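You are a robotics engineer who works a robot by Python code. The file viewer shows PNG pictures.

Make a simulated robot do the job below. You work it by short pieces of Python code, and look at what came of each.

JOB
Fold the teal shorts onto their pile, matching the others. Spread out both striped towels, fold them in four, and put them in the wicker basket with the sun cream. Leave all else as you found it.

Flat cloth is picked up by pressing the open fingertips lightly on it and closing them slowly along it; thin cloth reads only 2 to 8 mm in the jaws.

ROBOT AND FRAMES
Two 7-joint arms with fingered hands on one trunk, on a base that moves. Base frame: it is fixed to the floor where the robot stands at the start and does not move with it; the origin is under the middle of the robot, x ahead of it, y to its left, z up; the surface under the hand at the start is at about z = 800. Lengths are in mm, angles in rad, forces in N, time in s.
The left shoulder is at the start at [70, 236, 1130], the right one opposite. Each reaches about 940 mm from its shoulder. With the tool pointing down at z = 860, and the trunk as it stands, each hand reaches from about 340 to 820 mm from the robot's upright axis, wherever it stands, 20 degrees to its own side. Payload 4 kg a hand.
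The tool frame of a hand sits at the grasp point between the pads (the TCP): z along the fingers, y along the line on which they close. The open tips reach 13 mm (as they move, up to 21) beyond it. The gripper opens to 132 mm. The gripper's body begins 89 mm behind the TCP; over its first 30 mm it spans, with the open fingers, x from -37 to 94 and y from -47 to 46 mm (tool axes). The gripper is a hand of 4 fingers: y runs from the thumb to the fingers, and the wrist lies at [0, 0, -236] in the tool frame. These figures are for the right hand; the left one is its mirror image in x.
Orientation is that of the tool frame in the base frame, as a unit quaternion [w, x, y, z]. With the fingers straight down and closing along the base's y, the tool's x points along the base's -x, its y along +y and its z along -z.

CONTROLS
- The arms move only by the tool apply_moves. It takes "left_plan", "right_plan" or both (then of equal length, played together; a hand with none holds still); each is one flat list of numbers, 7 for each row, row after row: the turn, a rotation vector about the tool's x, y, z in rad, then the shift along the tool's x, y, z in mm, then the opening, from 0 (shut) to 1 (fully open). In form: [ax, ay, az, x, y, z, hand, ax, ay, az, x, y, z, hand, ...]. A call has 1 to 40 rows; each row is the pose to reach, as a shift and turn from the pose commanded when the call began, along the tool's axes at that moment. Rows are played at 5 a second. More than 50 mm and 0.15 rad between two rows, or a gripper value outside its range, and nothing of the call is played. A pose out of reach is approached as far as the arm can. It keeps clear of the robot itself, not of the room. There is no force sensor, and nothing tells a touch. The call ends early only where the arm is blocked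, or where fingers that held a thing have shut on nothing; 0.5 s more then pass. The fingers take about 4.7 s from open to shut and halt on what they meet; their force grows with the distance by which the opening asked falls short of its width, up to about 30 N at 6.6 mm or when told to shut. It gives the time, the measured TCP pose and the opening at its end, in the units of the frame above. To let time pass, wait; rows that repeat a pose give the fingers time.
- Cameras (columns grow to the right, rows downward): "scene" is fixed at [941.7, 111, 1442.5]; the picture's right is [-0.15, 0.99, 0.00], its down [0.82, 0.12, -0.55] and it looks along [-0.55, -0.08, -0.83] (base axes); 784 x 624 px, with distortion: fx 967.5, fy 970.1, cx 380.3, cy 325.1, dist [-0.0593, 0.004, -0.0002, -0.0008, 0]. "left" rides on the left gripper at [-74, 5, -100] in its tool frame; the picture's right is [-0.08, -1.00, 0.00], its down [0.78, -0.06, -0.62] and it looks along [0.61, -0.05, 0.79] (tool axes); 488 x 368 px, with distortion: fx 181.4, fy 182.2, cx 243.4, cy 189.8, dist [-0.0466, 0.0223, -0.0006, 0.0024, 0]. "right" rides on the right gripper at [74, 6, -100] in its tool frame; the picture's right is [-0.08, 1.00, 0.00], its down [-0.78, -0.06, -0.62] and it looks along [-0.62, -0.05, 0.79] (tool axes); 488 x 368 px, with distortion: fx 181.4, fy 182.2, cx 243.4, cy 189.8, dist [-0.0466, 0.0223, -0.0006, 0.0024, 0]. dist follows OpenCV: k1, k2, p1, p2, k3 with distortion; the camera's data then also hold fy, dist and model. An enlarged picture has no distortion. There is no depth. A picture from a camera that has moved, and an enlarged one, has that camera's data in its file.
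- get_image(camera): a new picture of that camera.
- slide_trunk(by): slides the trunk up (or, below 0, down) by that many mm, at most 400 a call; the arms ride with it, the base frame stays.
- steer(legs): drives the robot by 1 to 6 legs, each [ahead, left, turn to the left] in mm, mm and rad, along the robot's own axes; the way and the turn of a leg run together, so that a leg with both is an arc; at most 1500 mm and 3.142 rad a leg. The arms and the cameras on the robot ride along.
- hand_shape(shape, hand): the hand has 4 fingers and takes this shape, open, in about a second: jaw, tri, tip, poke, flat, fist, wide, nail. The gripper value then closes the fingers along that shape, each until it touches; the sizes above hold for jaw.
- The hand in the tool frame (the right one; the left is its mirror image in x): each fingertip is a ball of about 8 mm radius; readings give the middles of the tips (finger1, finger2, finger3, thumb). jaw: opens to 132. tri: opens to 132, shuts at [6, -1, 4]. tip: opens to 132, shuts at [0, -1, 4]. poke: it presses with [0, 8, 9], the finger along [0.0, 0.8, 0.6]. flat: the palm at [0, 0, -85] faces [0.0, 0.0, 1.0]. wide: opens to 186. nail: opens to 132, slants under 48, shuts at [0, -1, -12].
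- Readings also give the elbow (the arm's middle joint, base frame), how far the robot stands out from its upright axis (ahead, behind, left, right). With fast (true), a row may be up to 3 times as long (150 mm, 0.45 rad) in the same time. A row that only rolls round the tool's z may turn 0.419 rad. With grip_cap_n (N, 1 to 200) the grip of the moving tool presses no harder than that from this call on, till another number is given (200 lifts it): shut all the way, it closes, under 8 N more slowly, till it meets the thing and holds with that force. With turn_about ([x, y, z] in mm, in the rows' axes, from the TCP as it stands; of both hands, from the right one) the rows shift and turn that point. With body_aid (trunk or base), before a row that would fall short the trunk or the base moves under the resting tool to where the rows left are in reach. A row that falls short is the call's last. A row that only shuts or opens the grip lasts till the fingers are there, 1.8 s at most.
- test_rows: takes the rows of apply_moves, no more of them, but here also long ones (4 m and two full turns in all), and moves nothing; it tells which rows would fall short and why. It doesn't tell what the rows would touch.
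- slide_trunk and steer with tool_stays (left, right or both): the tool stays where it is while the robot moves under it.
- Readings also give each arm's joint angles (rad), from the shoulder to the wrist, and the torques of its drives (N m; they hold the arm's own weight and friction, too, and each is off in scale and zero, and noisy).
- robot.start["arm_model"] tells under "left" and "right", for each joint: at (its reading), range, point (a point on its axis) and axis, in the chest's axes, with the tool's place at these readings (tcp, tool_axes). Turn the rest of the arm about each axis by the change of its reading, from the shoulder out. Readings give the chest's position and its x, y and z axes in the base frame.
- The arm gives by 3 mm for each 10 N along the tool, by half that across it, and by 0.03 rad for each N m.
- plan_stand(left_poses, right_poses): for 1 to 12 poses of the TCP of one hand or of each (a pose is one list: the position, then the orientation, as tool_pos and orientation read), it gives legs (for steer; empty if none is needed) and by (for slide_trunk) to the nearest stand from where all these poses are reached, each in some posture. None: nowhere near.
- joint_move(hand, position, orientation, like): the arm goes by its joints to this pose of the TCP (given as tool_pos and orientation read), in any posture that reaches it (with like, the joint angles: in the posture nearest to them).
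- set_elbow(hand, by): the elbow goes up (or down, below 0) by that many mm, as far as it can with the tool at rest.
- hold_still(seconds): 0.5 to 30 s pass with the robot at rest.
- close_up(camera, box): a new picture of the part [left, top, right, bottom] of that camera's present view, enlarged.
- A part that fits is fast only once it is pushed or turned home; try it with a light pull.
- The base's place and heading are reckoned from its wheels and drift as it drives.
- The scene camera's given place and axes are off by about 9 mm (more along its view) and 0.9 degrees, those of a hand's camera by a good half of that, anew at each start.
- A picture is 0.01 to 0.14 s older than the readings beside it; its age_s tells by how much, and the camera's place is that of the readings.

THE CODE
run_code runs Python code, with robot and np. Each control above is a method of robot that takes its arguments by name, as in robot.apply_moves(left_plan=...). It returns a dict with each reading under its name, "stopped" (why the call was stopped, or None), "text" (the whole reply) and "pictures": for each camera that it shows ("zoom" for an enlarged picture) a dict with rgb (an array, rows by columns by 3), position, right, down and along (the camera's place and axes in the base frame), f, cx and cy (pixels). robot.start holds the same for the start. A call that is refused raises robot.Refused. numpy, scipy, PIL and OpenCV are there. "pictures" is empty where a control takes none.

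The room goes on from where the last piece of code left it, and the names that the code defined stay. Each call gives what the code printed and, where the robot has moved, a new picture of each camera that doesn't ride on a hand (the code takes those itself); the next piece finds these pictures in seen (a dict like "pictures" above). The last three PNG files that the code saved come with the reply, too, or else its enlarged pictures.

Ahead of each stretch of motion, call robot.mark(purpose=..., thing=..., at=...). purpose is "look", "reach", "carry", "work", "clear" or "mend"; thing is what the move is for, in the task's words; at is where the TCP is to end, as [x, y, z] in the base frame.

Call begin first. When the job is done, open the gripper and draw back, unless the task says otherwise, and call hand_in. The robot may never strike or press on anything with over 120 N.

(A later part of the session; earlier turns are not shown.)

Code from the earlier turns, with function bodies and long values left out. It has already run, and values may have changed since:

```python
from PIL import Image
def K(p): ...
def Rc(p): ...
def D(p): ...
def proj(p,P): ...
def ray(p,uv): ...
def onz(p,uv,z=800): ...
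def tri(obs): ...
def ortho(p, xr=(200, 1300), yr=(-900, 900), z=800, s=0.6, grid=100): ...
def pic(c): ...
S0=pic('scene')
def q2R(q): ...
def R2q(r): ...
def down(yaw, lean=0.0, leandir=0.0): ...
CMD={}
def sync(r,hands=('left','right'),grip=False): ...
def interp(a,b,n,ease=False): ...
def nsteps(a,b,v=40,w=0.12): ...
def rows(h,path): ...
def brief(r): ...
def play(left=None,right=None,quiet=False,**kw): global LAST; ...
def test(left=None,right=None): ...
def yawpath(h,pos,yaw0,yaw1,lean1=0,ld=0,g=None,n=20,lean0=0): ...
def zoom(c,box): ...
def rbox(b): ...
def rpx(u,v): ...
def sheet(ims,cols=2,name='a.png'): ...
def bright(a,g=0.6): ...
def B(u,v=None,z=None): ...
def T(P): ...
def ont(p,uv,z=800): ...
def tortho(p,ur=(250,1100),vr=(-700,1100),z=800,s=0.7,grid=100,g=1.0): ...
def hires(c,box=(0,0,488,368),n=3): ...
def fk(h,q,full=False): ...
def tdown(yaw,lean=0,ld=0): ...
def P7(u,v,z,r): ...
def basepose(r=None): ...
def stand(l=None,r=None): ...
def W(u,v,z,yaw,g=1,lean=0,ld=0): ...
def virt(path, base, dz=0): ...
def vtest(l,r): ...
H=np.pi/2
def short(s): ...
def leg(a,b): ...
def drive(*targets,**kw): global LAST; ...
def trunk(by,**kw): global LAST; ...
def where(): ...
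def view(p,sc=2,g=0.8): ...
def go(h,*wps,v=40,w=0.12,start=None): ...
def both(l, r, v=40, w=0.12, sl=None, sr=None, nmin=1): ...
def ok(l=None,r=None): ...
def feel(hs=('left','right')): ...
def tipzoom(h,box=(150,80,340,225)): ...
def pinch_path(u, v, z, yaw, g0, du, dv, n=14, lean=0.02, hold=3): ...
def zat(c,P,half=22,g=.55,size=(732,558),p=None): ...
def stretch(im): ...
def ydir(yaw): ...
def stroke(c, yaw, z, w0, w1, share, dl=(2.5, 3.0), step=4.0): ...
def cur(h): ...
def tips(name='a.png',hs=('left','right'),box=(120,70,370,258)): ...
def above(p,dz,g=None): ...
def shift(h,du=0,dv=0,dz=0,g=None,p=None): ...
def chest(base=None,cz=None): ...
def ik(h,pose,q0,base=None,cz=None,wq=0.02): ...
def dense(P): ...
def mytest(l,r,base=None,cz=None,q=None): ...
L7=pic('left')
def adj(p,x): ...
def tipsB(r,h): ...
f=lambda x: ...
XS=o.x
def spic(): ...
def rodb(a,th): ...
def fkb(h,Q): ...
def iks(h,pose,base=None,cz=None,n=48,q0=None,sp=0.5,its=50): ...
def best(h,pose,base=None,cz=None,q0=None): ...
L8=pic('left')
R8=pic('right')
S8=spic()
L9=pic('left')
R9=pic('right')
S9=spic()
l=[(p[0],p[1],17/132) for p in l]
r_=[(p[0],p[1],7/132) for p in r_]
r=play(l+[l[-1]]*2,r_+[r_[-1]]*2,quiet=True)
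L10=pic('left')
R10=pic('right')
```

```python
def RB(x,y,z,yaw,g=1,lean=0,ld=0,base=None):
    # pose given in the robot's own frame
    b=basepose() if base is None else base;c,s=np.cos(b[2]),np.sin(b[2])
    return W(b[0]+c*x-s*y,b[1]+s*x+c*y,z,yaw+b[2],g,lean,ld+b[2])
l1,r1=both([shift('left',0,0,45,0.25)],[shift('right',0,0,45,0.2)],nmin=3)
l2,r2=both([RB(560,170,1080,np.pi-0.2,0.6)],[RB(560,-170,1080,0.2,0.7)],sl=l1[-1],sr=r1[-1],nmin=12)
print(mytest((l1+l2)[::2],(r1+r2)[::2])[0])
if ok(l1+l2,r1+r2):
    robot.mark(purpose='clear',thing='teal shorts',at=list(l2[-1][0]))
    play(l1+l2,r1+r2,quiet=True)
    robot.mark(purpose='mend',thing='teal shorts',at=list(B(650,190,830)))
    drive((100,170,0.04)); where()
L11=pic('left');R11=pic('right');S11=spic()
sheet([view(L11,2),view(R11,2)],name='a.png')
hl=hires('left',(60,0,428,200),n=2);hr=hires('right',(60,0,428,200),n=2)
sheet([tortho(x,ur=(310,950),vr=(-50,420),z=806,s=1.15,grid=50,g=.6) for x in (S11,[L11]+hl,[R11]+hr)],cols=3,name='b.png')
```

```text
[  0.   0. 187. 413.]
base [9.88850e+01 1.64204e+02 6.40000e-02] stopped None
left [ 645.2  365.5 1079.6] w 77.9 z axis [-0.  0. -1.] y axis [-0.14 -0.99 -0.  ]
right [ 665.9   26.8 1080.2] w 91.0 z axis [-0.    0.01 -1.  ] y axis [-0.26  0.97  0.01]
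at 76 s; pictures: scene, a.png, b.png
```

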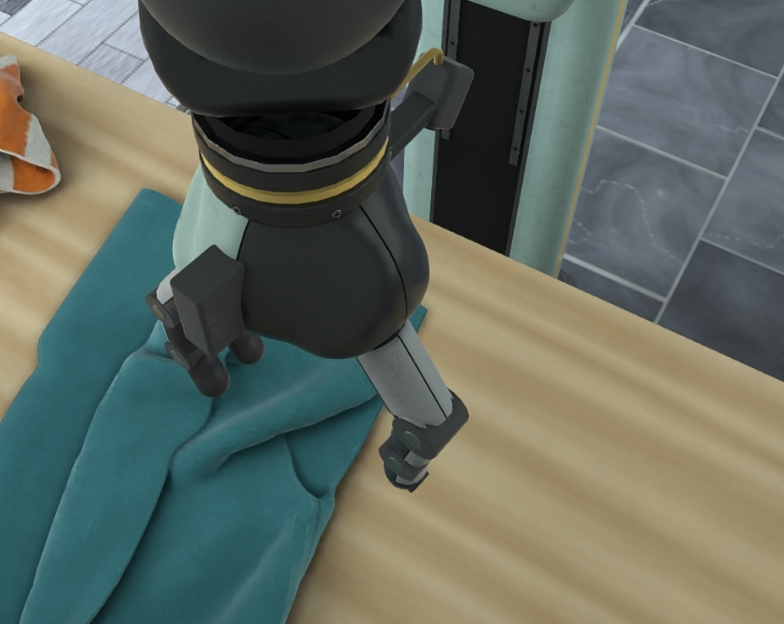

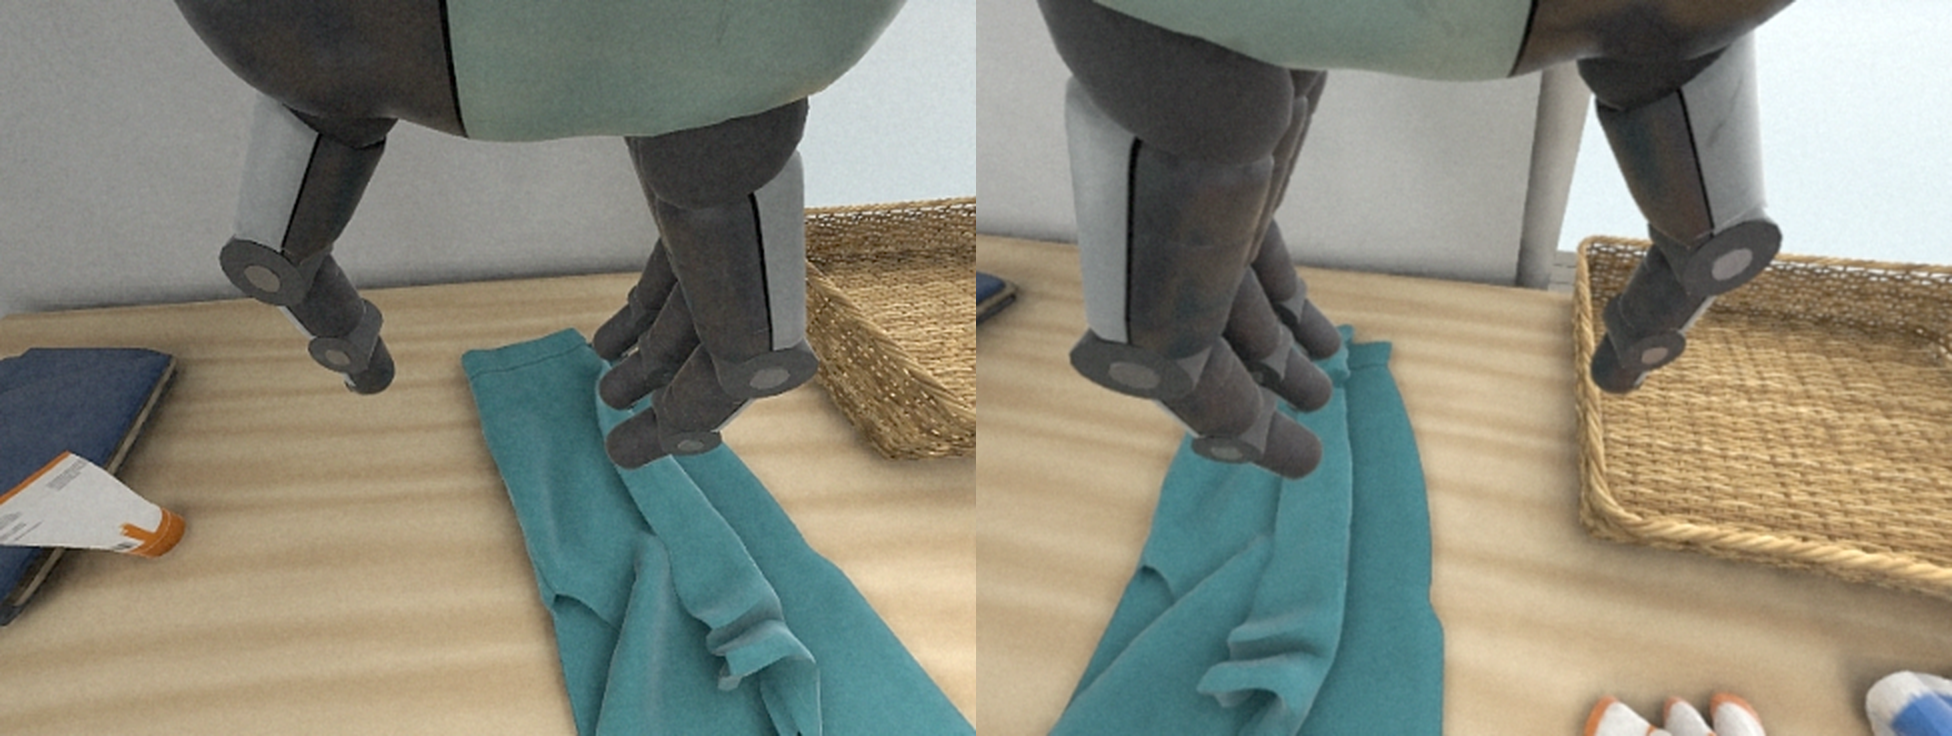

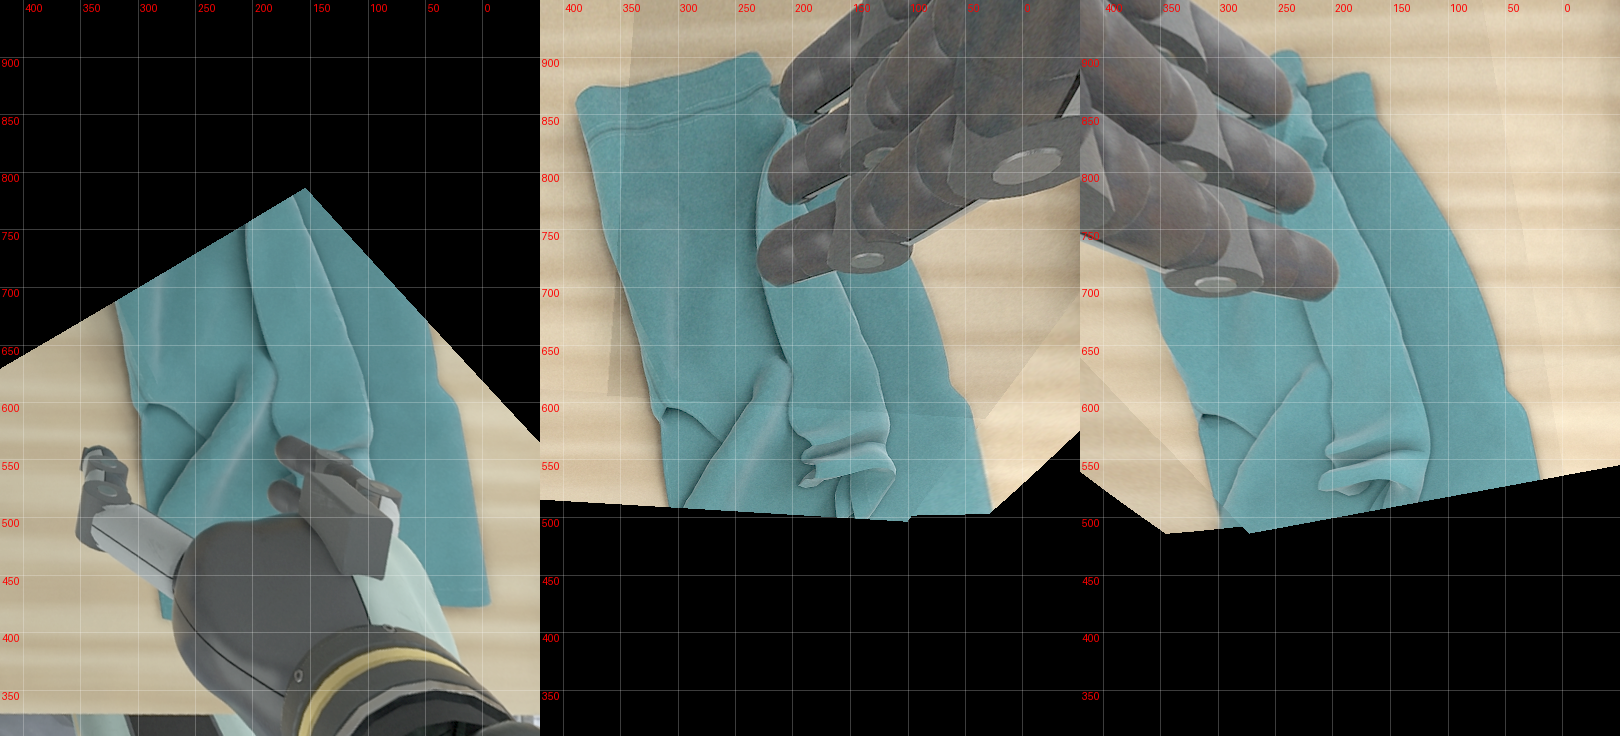

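```python
Image.fromarray(bright(zoom('scene',[10,330,370,624])['rgb'],.5)).save('a.png')
sheet([zat('left',(555,170,815),35),zat('right',(555,170,815),35),zat('left',(680,200,815),45),zat('right',(820,220,815),35)],name='b.png')
```

```text
at 76 s; pictures: a.png, b.png
```

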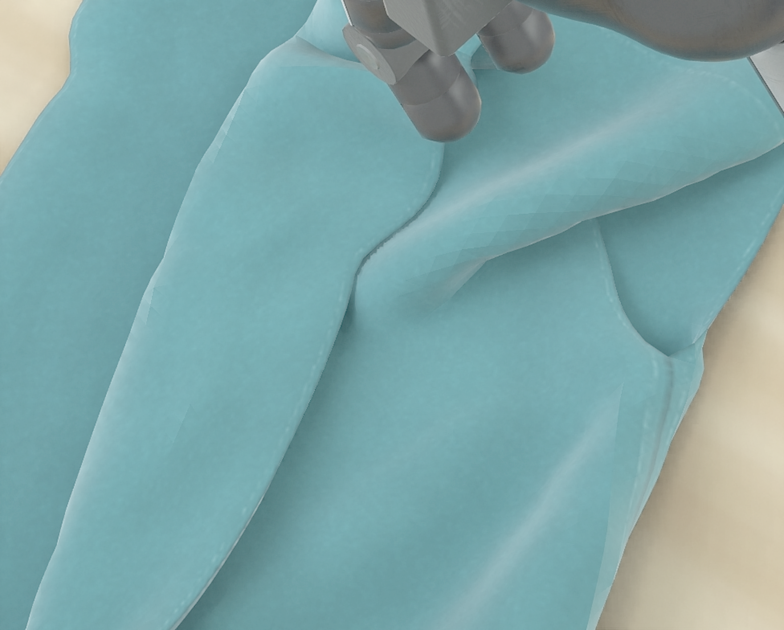

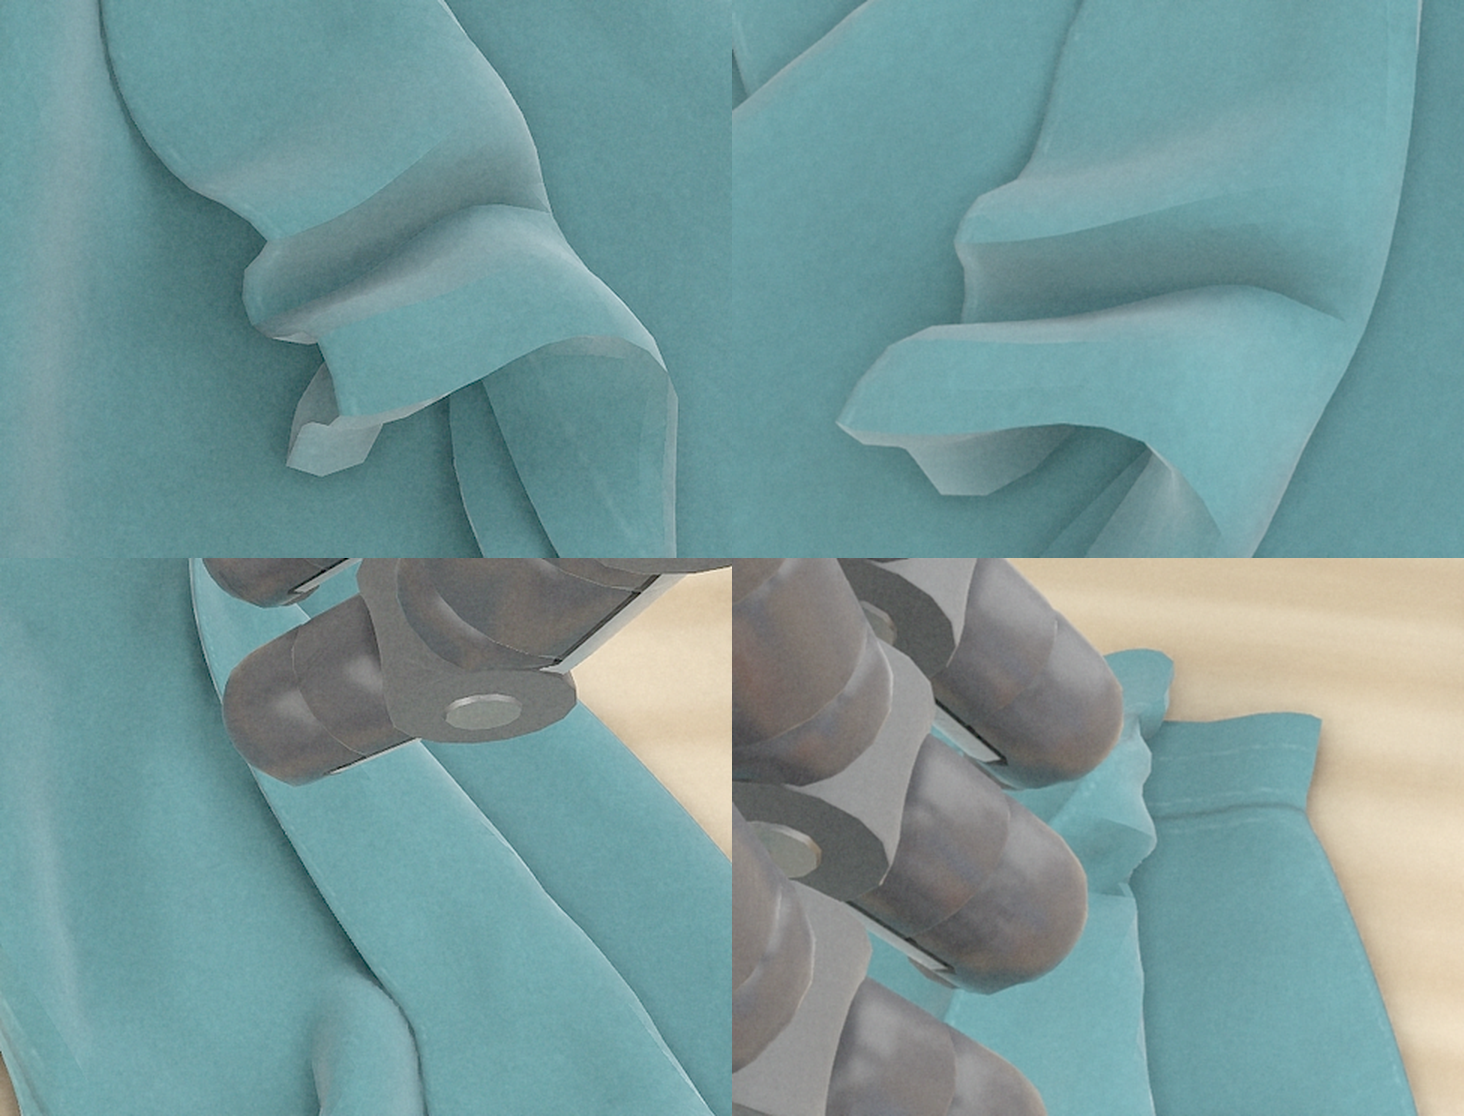

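```python
ZZ={}
def zat(c,P,half=22,g=.55,size=(732,558),p=None,key=None):
    p=p or (spic() if c=='scene' else pic(c)); u,v=proj(p,B(*P))[0]; w,h=(784,624) if c=='scene' else (488,368)
    hw=half*size[0]/size[1]
    box=[np.clip(u-hw,0,w-2*hw),np.clip(v-half,0,h-2*half)];box+=[box[0]+2*hw,box[1]+2*half]
    z=zoom(c,box)
    if c=='scene': z=adj(z,XS)
    im=Image.fromarray(bright(z['rgb'],g)); ZZ[key or c]=(z,c!='scene',size)
    return (im if c=='scene' else im.rotate(180)).resize(size,Image.LANCZOS)
def zp(key,xy):
    z,rot,size=ZZ[key];h,w=z['rgb'].shape[:2];x=(xy[0]%size[0]+.5)*w/size[0]-.5;y=(xy[1]%size[1]+.5)*h/size[1]-.5
    return (z,(w-1-x,h-1-y) if rot else (x,y))
def t3(*obs):
    X,e=tri([zp(*o) if isinstance(o[0],(str,int)) else o for o in obs]); return np.round(T(X),1),np.round(e,1)
zat('left',(555,170,815),35);zat('right',(555,170,815),35)
print('hem corner',t3(('left',(322,423)),('right',(837,421))),t3(('left',(340,415)),('right',(837,421))))
print('other',t3(('left',(288,466)),('right',(837,421))),t3(('left',(325,475)),('right',(945,494))))
print('ridge 1 edge',t3(('left',(275,240)),('right',(970,238))))
print('crotch',t3((L11,rpx(556,596)),(R11,rpx(1143-976,568))),'notch',t3((L11,rpx(812,549)),(R11,rpx(1431-976,600))))
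# the strip's free edge, seen by both cameras on planes of several heights
for z in (810,825,840):
    print(z,ont(L11,[rpx(650,526),rpx(632,492),rpx(667,560)],z).tolist(),ont(R11,[rpx(1274-976,535),rpx(1278-976,495),rpx(1270-976,570)],z).tolist())
sheet([tortho(x,ur=(480,900),vr=(60,300),z=zz,s=1.6,grid=20,g=.5) for zz in (825,) for x in ([L11]+hl,[R11]+hr)],cols=2,name='a.png')
```

```text
hem corner (array([533.3, 198.1, 833.6]), array([3.1, 3.1])) (array([534.2, 196.1, 837.4]), array([3.4, 3.4]))
other (array([529.3, 203. , 824.3]), array([0.8, 0.8])) (array([522.7, 186.6, 804.3]), array([3.4, 3.4]))
ridge 1 edge (array([560.3, 192.1, 828.4]), array([2.7, 2.7]))
crotch (array([590.7, 309.4, 809.1]), array([3.2, 3.2])) notch (array([614.2,  48.5, 789.9]), array([1.5, 1.5]))
810 [[643.3, 210.0, 810.0], [676.1, 217.9, 810.0], [613.9, 203.8, 810.0]] [[634.4, 205.1, 810.0], [669.5, 219.3, 810.0], [606.9, 194.4, 810.0]]
825 [[640.4, 216.5, 825.0], [671.8, 224.0, 825.0], [612.1, 210.5, 825.0]] [[632.7, 197.3, 825.0], [666.4, 211.0, 825.0], [606.4, 187.0, 825.0]]
840 [[637.4, 222.9, 840.0], [667.5, 230.2, 840.0], [610.4, 217.2, 840.0]] [[631.1, 189.5, 840.0], [663.3, 202.7, 840.0], [605.8, 179.7, 840.0]]
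at 76 s; pictures: a.png
```

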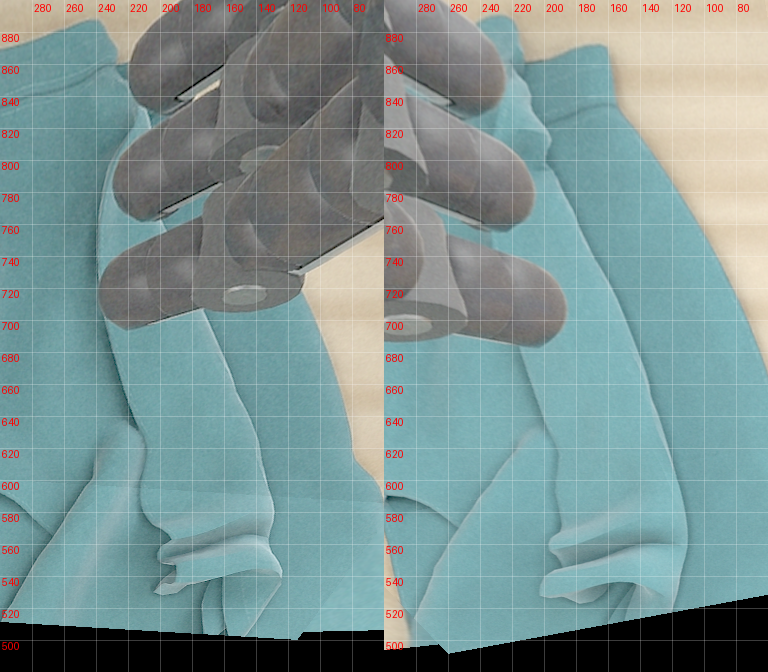

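```python
for lv,ll,rl in [(290,0,0),(300,0.25,0),(310,0.45,0),(310,0.45,0.15),(320,0.6,0.0)]:
    l=[W(640,lv,900,H+.1,.65,ll,-H),W(640,lv,822,H+.1,.65,ll,-H),W(640,lv,822,H+.1,.65,ll,-H)]
    r_=[W(655,183,900,H+.22,.65,rl,H),W(655,183,815,H+.22,.65,rl,H),W(685,40,815,H+.22,.65,rl,H)]
    print(lv,ll,rl,short(vtest(l,r_)),mytest(l,r_)[0])
```

```text
290 0 0 OK [  0.   0. 100. 548.]
300 0.25 0 OK [  0.   0. 133. 548.]
310 0.45 0 OK [  0.   0. 154. 548.]
310 0.45 0.15 OK [  0.   0. 163. 548.]
320 0.6 0.0 OK [  0.   0. 172. 548.]
at 76 s; pictures: scene
```

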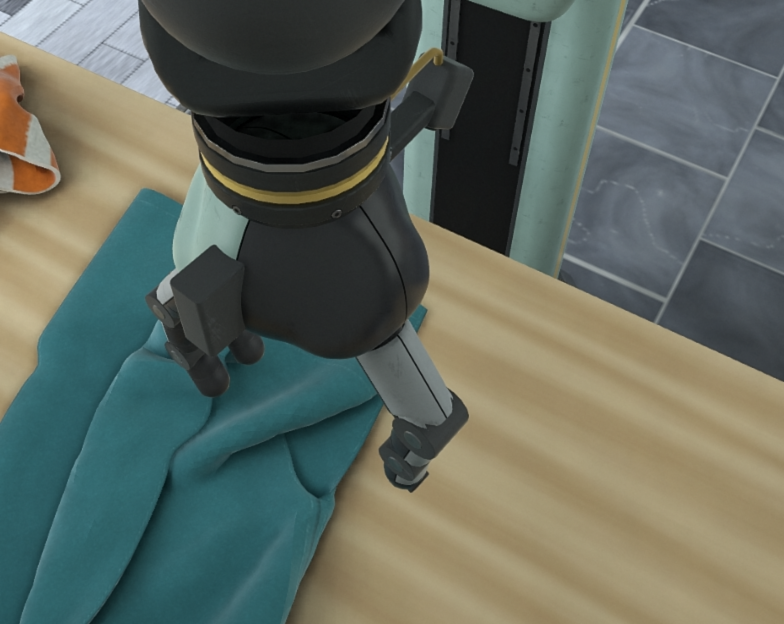

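```python
def toolray(p,uv,pos,rot,mirror):
    o=rot.inv().apply(np.array(p['position'])-pos);d=rot.inv().apply(ray(p,uv)[0])
    m=np.array([-1,1,1]) if mirror else np.ones(3); return o*m,d*m
def trir(rs):
    A=sum(np.eye(3)-np.outer(d,d) for o,d in rs);b=sum((np.eye(3)-np.outer(d,d))@o for o,d in rs);X=np.linalg.solve(A,b)
    return np.round(X),[round(float(np.linalg.norm(np.cross(X-o,d)))) for o,d in rs]
S0c=adj(S0,XS);st=robot.start
r1=toolray(S0c,(68,86),np.array(st['right_tool_pos']),q2R(st['right_orientation']),False)
r2=toolray(S11,(207,298),CMD['left'][0]+B(-6,-18,0),CMD['left'][1],True)
r3=toolray(L8,rpx(25,115),B(808,330,950),tdown(H,1.0,H),False)
r4=toolray(L7,rpx(92,115),B(807,187,898),tdown(H,.35,H),False)
print(trir([r1,r2,r3]),trir([r1,r3]),trir([r1,r2]))
o,d=r4;print('camera at',o+d*(6-o[1])/d[1])
for nm,(o,d) in (('r1',r1),('r2',r2),('r3',r3)): print(nm,[np.round(o+d*(zz-o[2])/d[2]).tolist() for zz in (-100,-130,-160)])
```

```text
(array([ -48.,    8., -115.]), [9, 9, 9]) (array([ -35.,   -2., -113.]), [3, 3]) (array([ -59.,    5., -127.]), [5, 5])
camera at [  81.99401648    6.         -111.23840716]
r1 [[-25.0, -12.0, -100.0], [-55.0, 7.0, -130.0], [-86.0, 25.0, -160.0]]
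r2 [[-52.0, 18.0, -100.0], [-65.0, -0.0, -130.0], [-78.0, -19.0, -160.0]]
r3 [[-72.0, 52.0, -100.0], [11.0, -57.0, -130.0], [94.0, -165.0, -160.0]]
at 76 s; pictures: none, as the robot has not moved
```

```python
robot.mark(purpose='mend',thing='teal shorts',at=list(B(650,187,816)))
YL=H+0.24;YR=H+0.45
pL=lambda z:W(770,328,z,YL,70/132,.025,YL+H); pR=lambda z,d=0:W(650+.28*d,187-.96*d,z,YR,70/132,.025,YR+H)
l,r_=both([pL(880),pL(835),pL(819)],[pR(880),pR(835),pR(820)],v=30)
print(mytest(l[::2],r_[::2])[0])
if ok(l,r_):
    play(l,r_,quiet=True);feel()
    play([pL(815)],[pR(816)],quiet=True);feel()
tips('a.png')
```

```text
[  0.   0. 142. 549.]
  left cmd z 819.0 err [ 1.3  0.6 -0.1] w 70.6 tips z [6.2 4.8 4.9 3.1] y [ 43.4  42.3  42.5 -45.1] tq [24.5, 1.13, 4.18, -4.71, 0.17, 0.11, 0.09]
  right cmd z 820.0 err [ 0.8  0.5 -0.3] w 70.0 tips z [5.4 6.  3.9 3.8] y [ 43.   43.5  43.1 -43.9] tq [21.58, 4.43, 4.97, -5.06, -0.19, -0.16, 0.04]
  left cmd z 815.0 err [1.3 1.  3. ] w 70.2 tips z [6.2 4.8 4.9 3.1] y [ 43.4  42.3  42.5 -45.1] tq [21.7, 0.93, 3.79, -4.31, 0.13, 0.12, 0.05]
  right cmd z 816.0 err [0.5 1.1 2. ] w 69.9 tips z [5.4 6.  3.9 3. ] y [ 43.   43.5  43.1 -44.4] tq [19.35, 3.5, 3.63, -4.62, -0.11, -0.25, 0.06]
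at 81 s; pictures: scene, a.png
```

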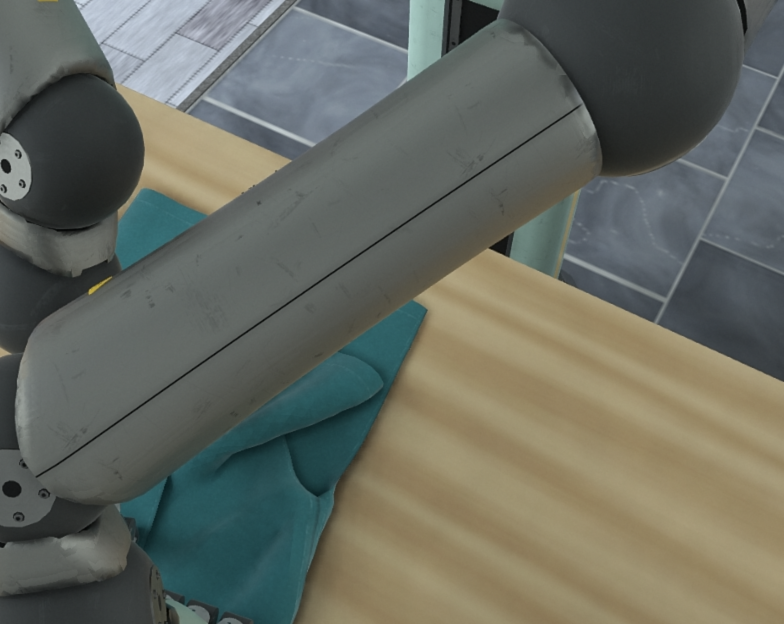

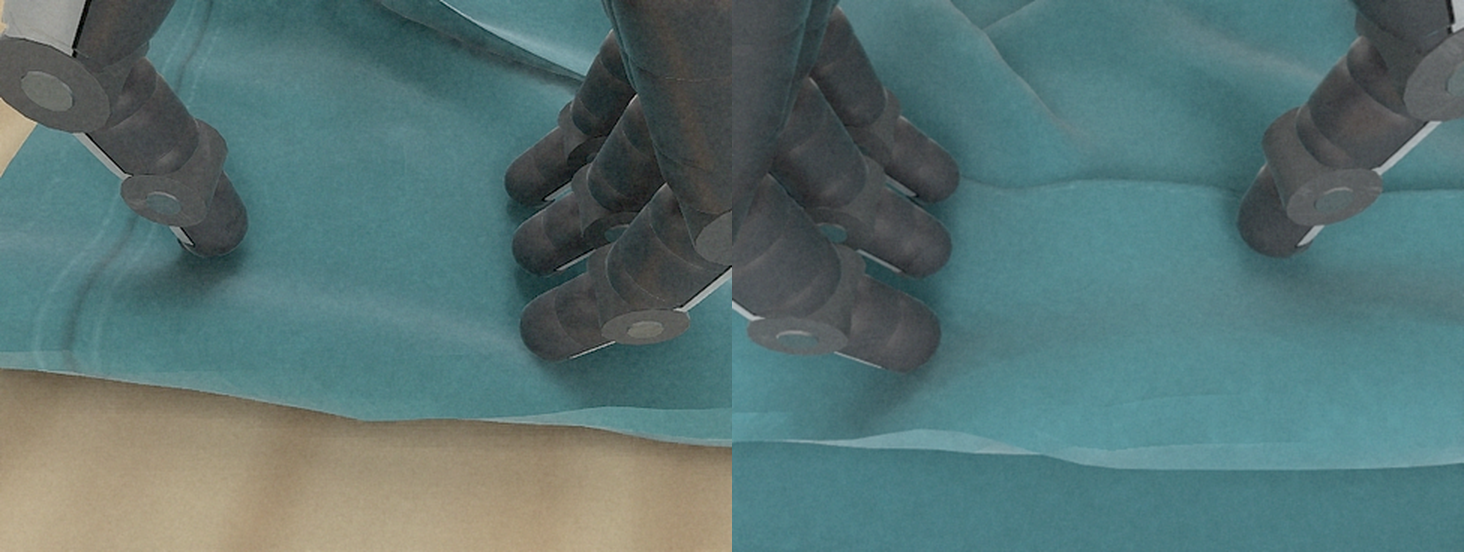

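```python
play(None,interp(CMD['right'],pR(816,65),7),quiet=True);feel()
sheet([view(pic('left'),2),view(pic('right'),2)],name='a.png')
```

```text
left cmd z 815.0 err [1.5 0.6 2.8] w 70.7 tips z [6.2 4.8 4.9 3.1] y [ 43.4  42.3  42.5 -45.1] tq [21.61, 0.86, 2.93, -4.39, 0.03, 0.27, -0.02]
  right cmd z 816.0 err [1.1 1.8 1.3] w 69.5 tips z [5.4 6.  3.9 4.3] y [ 43.   43.5  43.1 -45.3] tq [20.57, 3.03, 3.25, -3.83, -1.15, -0.31, 0.09]
at 84 s; pictures: scene, a.png
```

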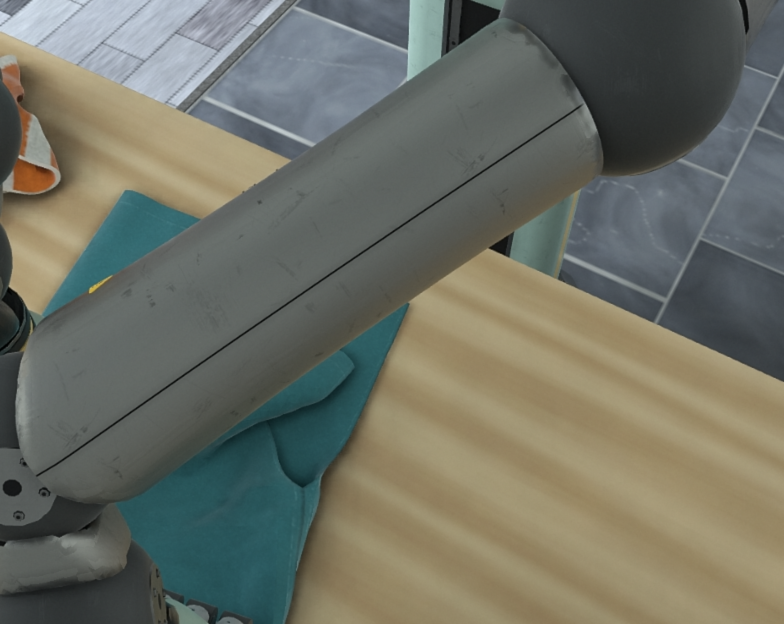

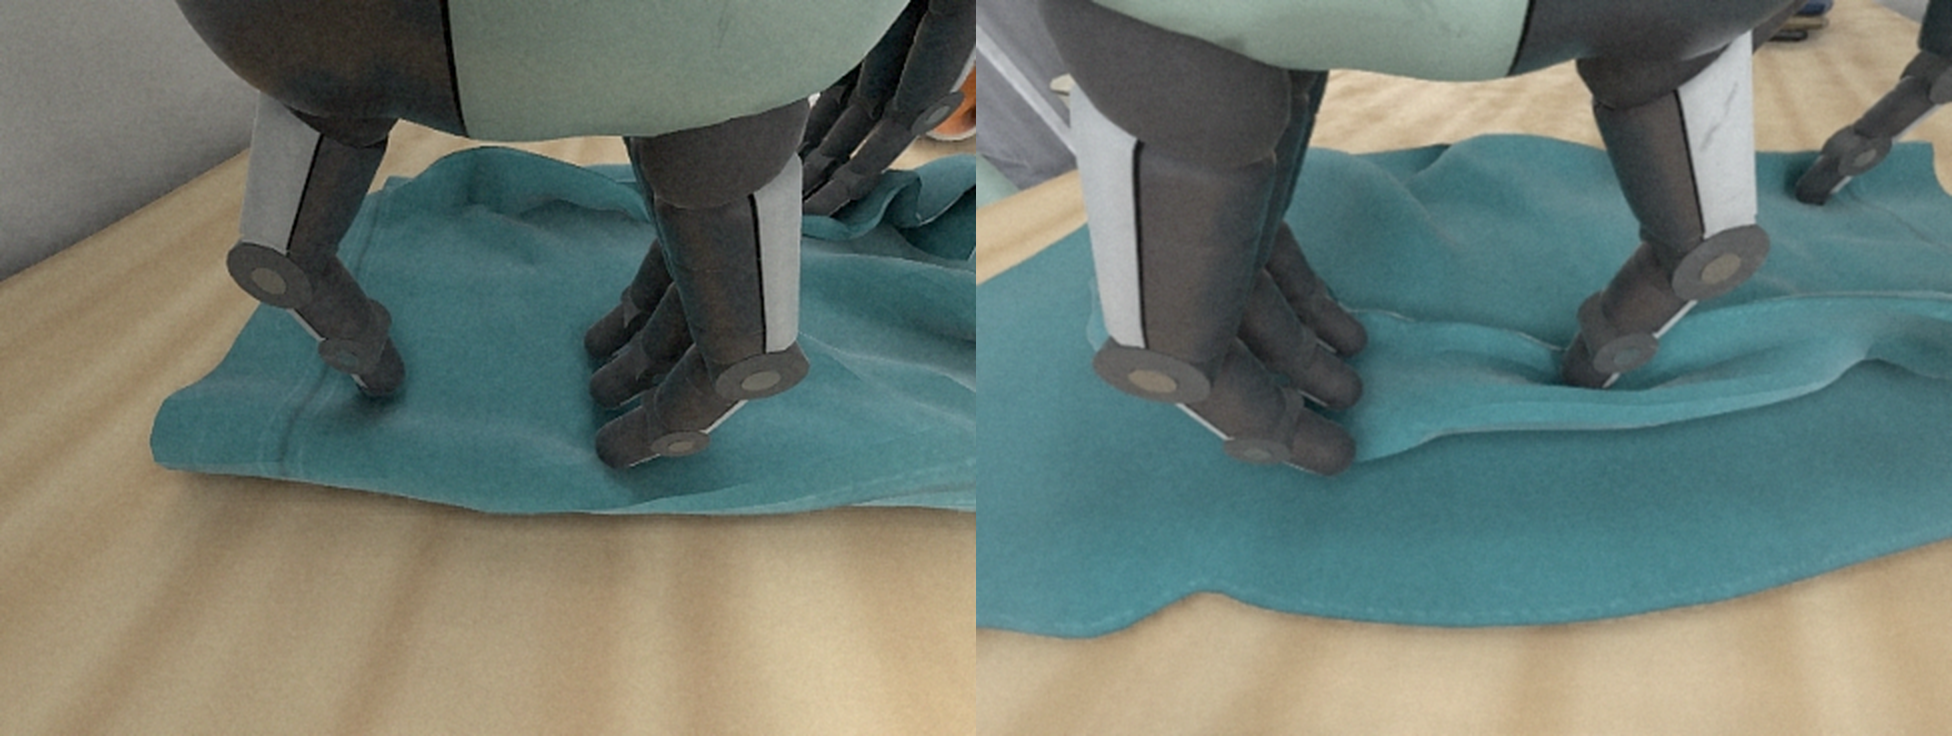

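```python
play(None,interp(CMD['right'],pR(815.5,135),8),quiet=True);feel()
sheet([view(pic('left'),2),view(pic('right'),2)],name='a.png')
```

```text
left cmd z 815.0 err [1.6 0.5 1.9] w 69.4 tips z [5.1 4.8 4.9 2.8] y [ 42.5  42.3  42.5 -45.3] tq [21.66, 0.58, 3.75, -4.64, 0.18, 0.21, -0.07]
  right cmd z 815.5 err [1.1 0.1 0.2] w 70.0 tips z [5.4 6.  3.9 4.3] y [ 43.   43.5  43.1 -45.3] tq [23.89, 0.22, 6.71, -4.12, -0.01, -0.04, 0.03]
at 86 s; pictures: scene, a.png
```

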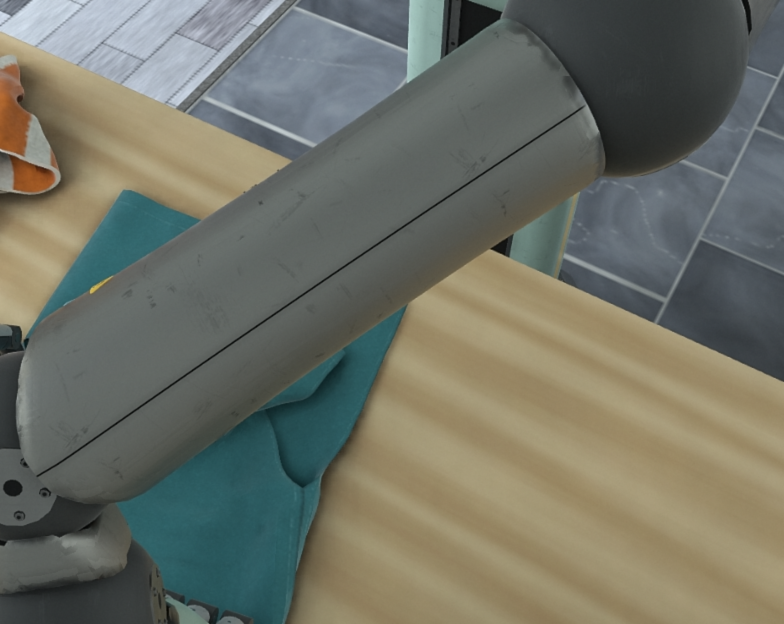

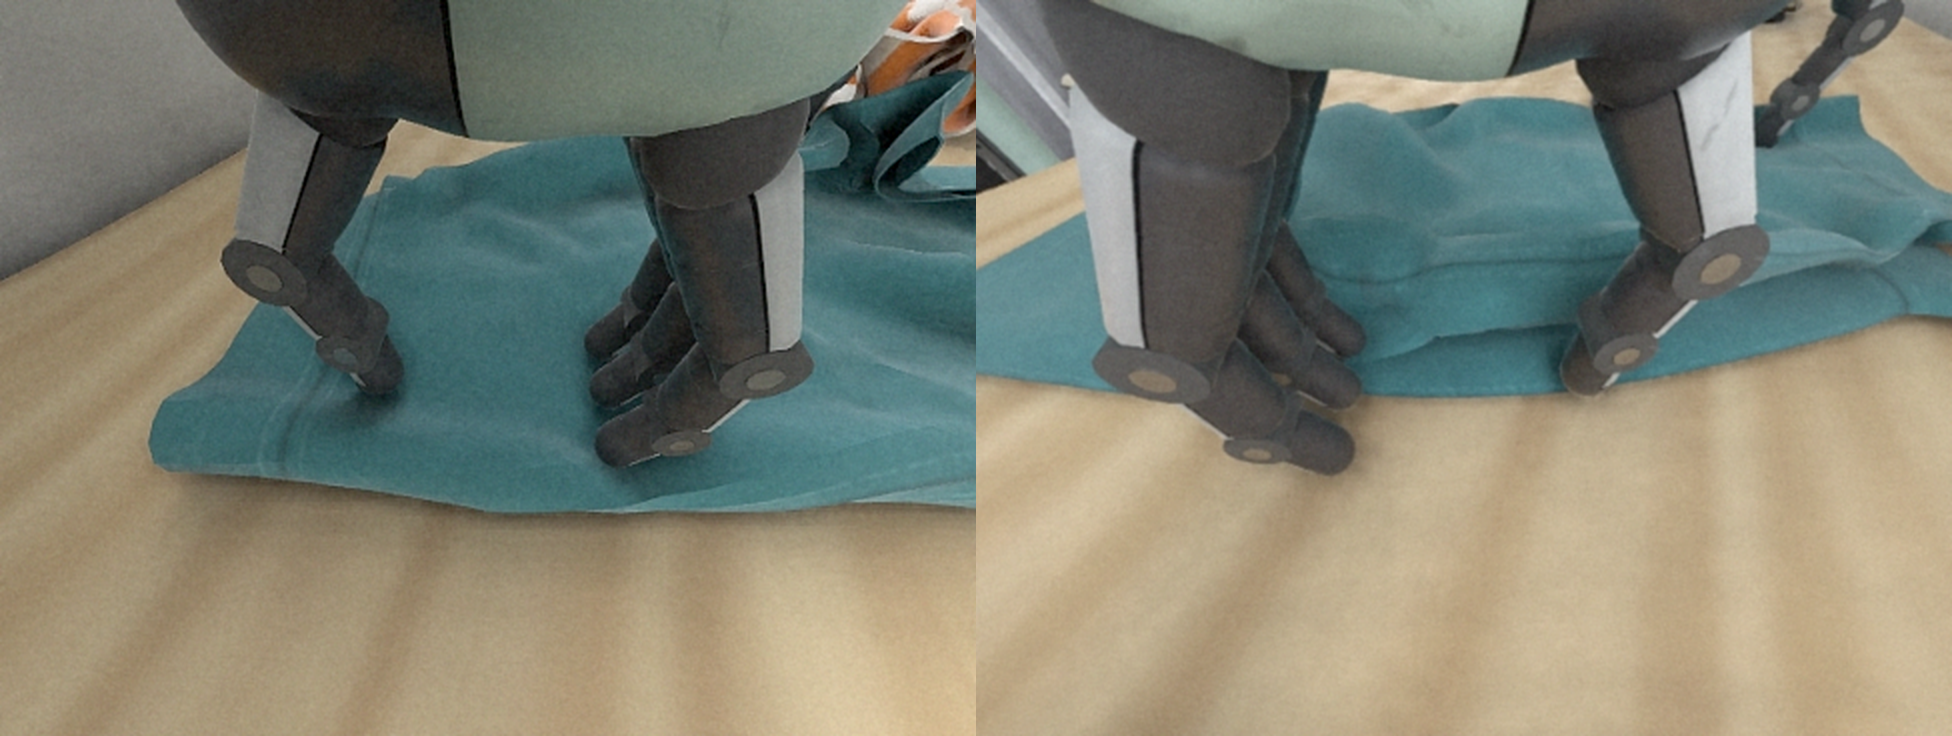

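```python
R12=pic('right');hr=hires('right',(0,100,488,290),n=3)
tortho([R12]+hr,ur=(480,920),vr=(0,260),z=810,s=2.2,grid=20,g=.5).save('a.png')
sheet([zat('right',(680,110,812),60,g=.5),zat('right',(820,170,812),45,g=.5),zat('left',(560,150,820),35,g=.5),zat('left',(800,180,812),45,g=.5)],name='b.png')
```

```text
at 86 s; pictures: a.png, b.png
```

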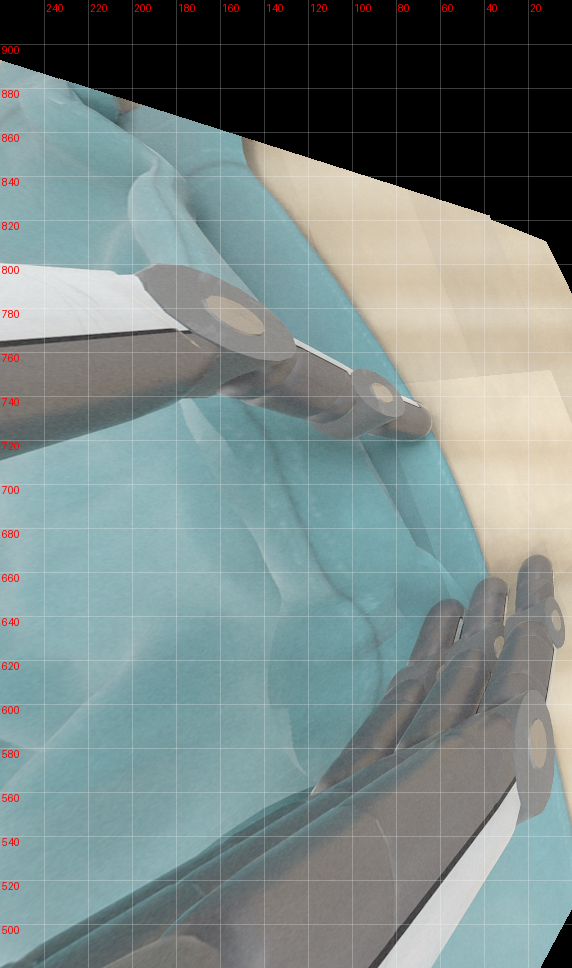

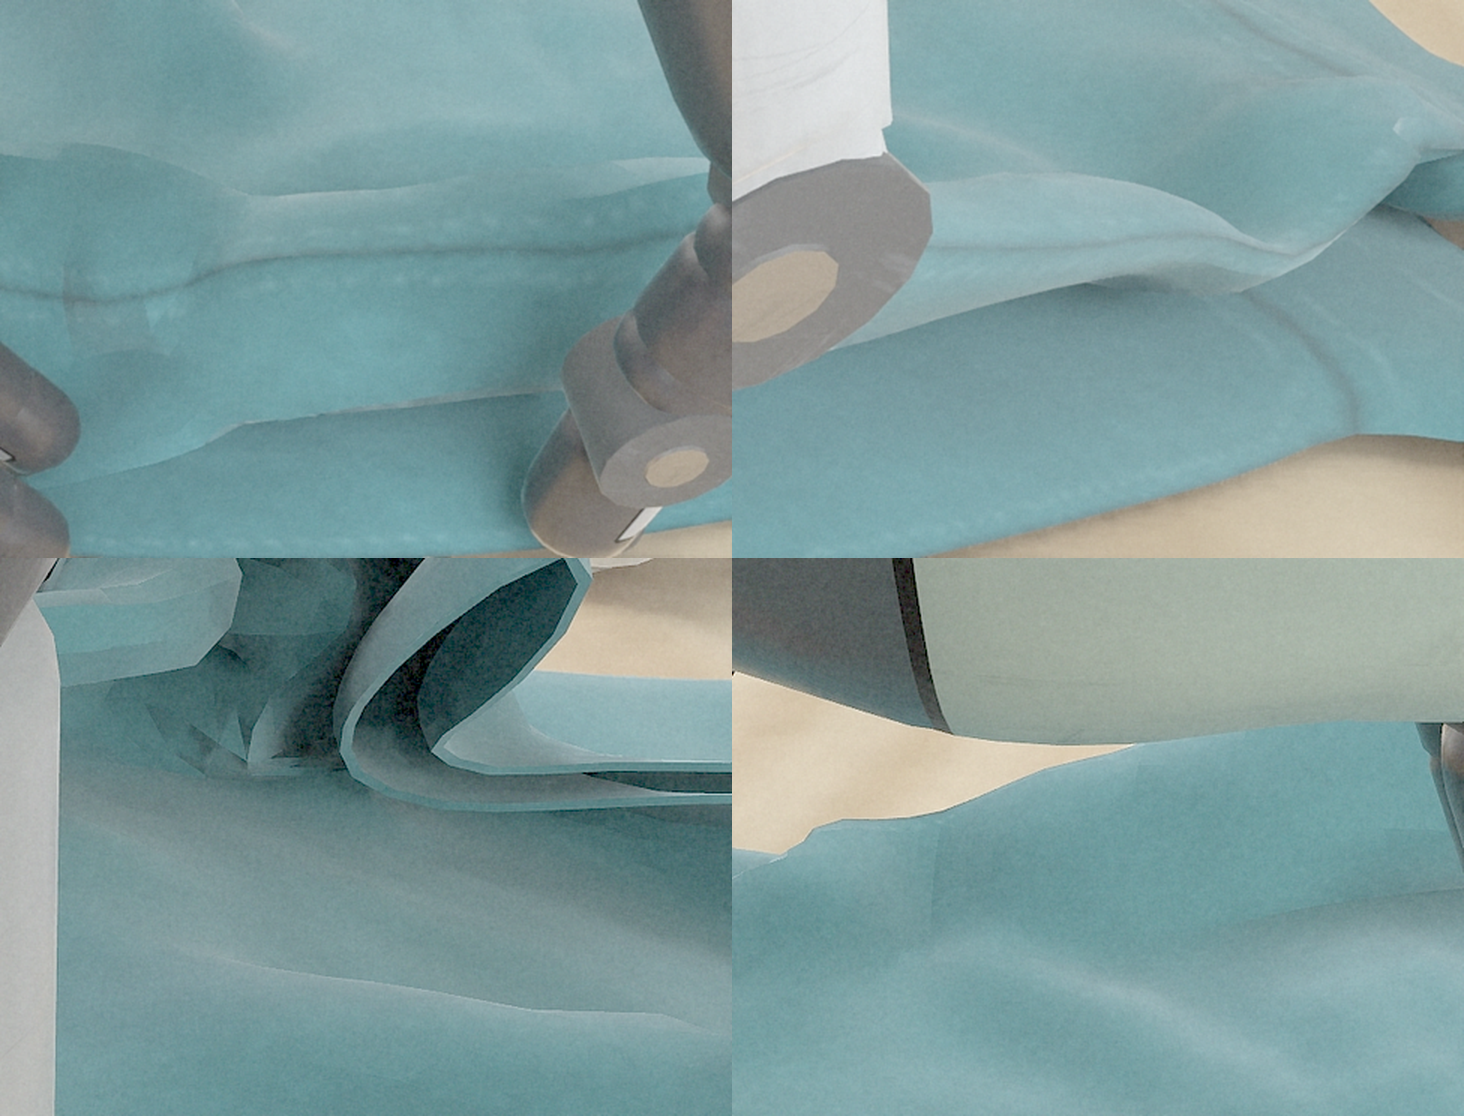

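```python
YR=H+0.3
qR=lambda u,v,z,w=70:W(u,v,z,YR,w/132,.025,YR+H)
r_=go('right',shift('right',0,0,45),qR(655,150,865),qR(652,150,819),v=30)+interp(qR(652,150,819),qR(668,62,818),9)
if ok(None,r_):
    play(None,r_,quiet=True);feel()
    YL=H+0.13
    l,r_=both([shift('left',0,0,40),W(640,275,900,YL,90/132)],[shift('right',0,-8,35,80/132),W(655,75,900,H+.13,90/132)],v=30)
    robot.mark(purpose='reach',thing='teal shorts',at=list(B(640,275,815)))
    if ok(l,r_): play(l,r_,quiet=True)
L13=pic('left');R13=pic('right');S13=spic()
sheet([view(L13,2),view(R13,2)],name='a.png')
hl=hires('left',(0,0,488,290),n=3);hr=hires('right',(0,0,488,290),n=3)
sheet([tortho(x,ur=(380,930),vr=(-50,400),z=808,s=1.5,grid=50,g=.5) for x in ([L13]+hl,[R13]+hr)],cols=2,name='b.png')
```

```text
left cmd z 815.0 err [2.  0.3 2.2] w 69.5 tips z [5.1 5.2 4.9 3.9] y [ 42.5  42.3  42.5 -44.5] tq [21.76, 0.67, 3.26, -4.1, 0.07, 0.0, -0.03]
  right cmd z 818.0 err [ 0.6  0.9 -0.2] w 70.4 tips z [5.4 6.  3.9 4.3] y [ 43.   43.5  43.1 -45.3] tq [21.7, 1.0, 6.26, -4.06, -0.49, 0.02, 0.08]
at 93 s; pictures: scene, a.png, b.png
```

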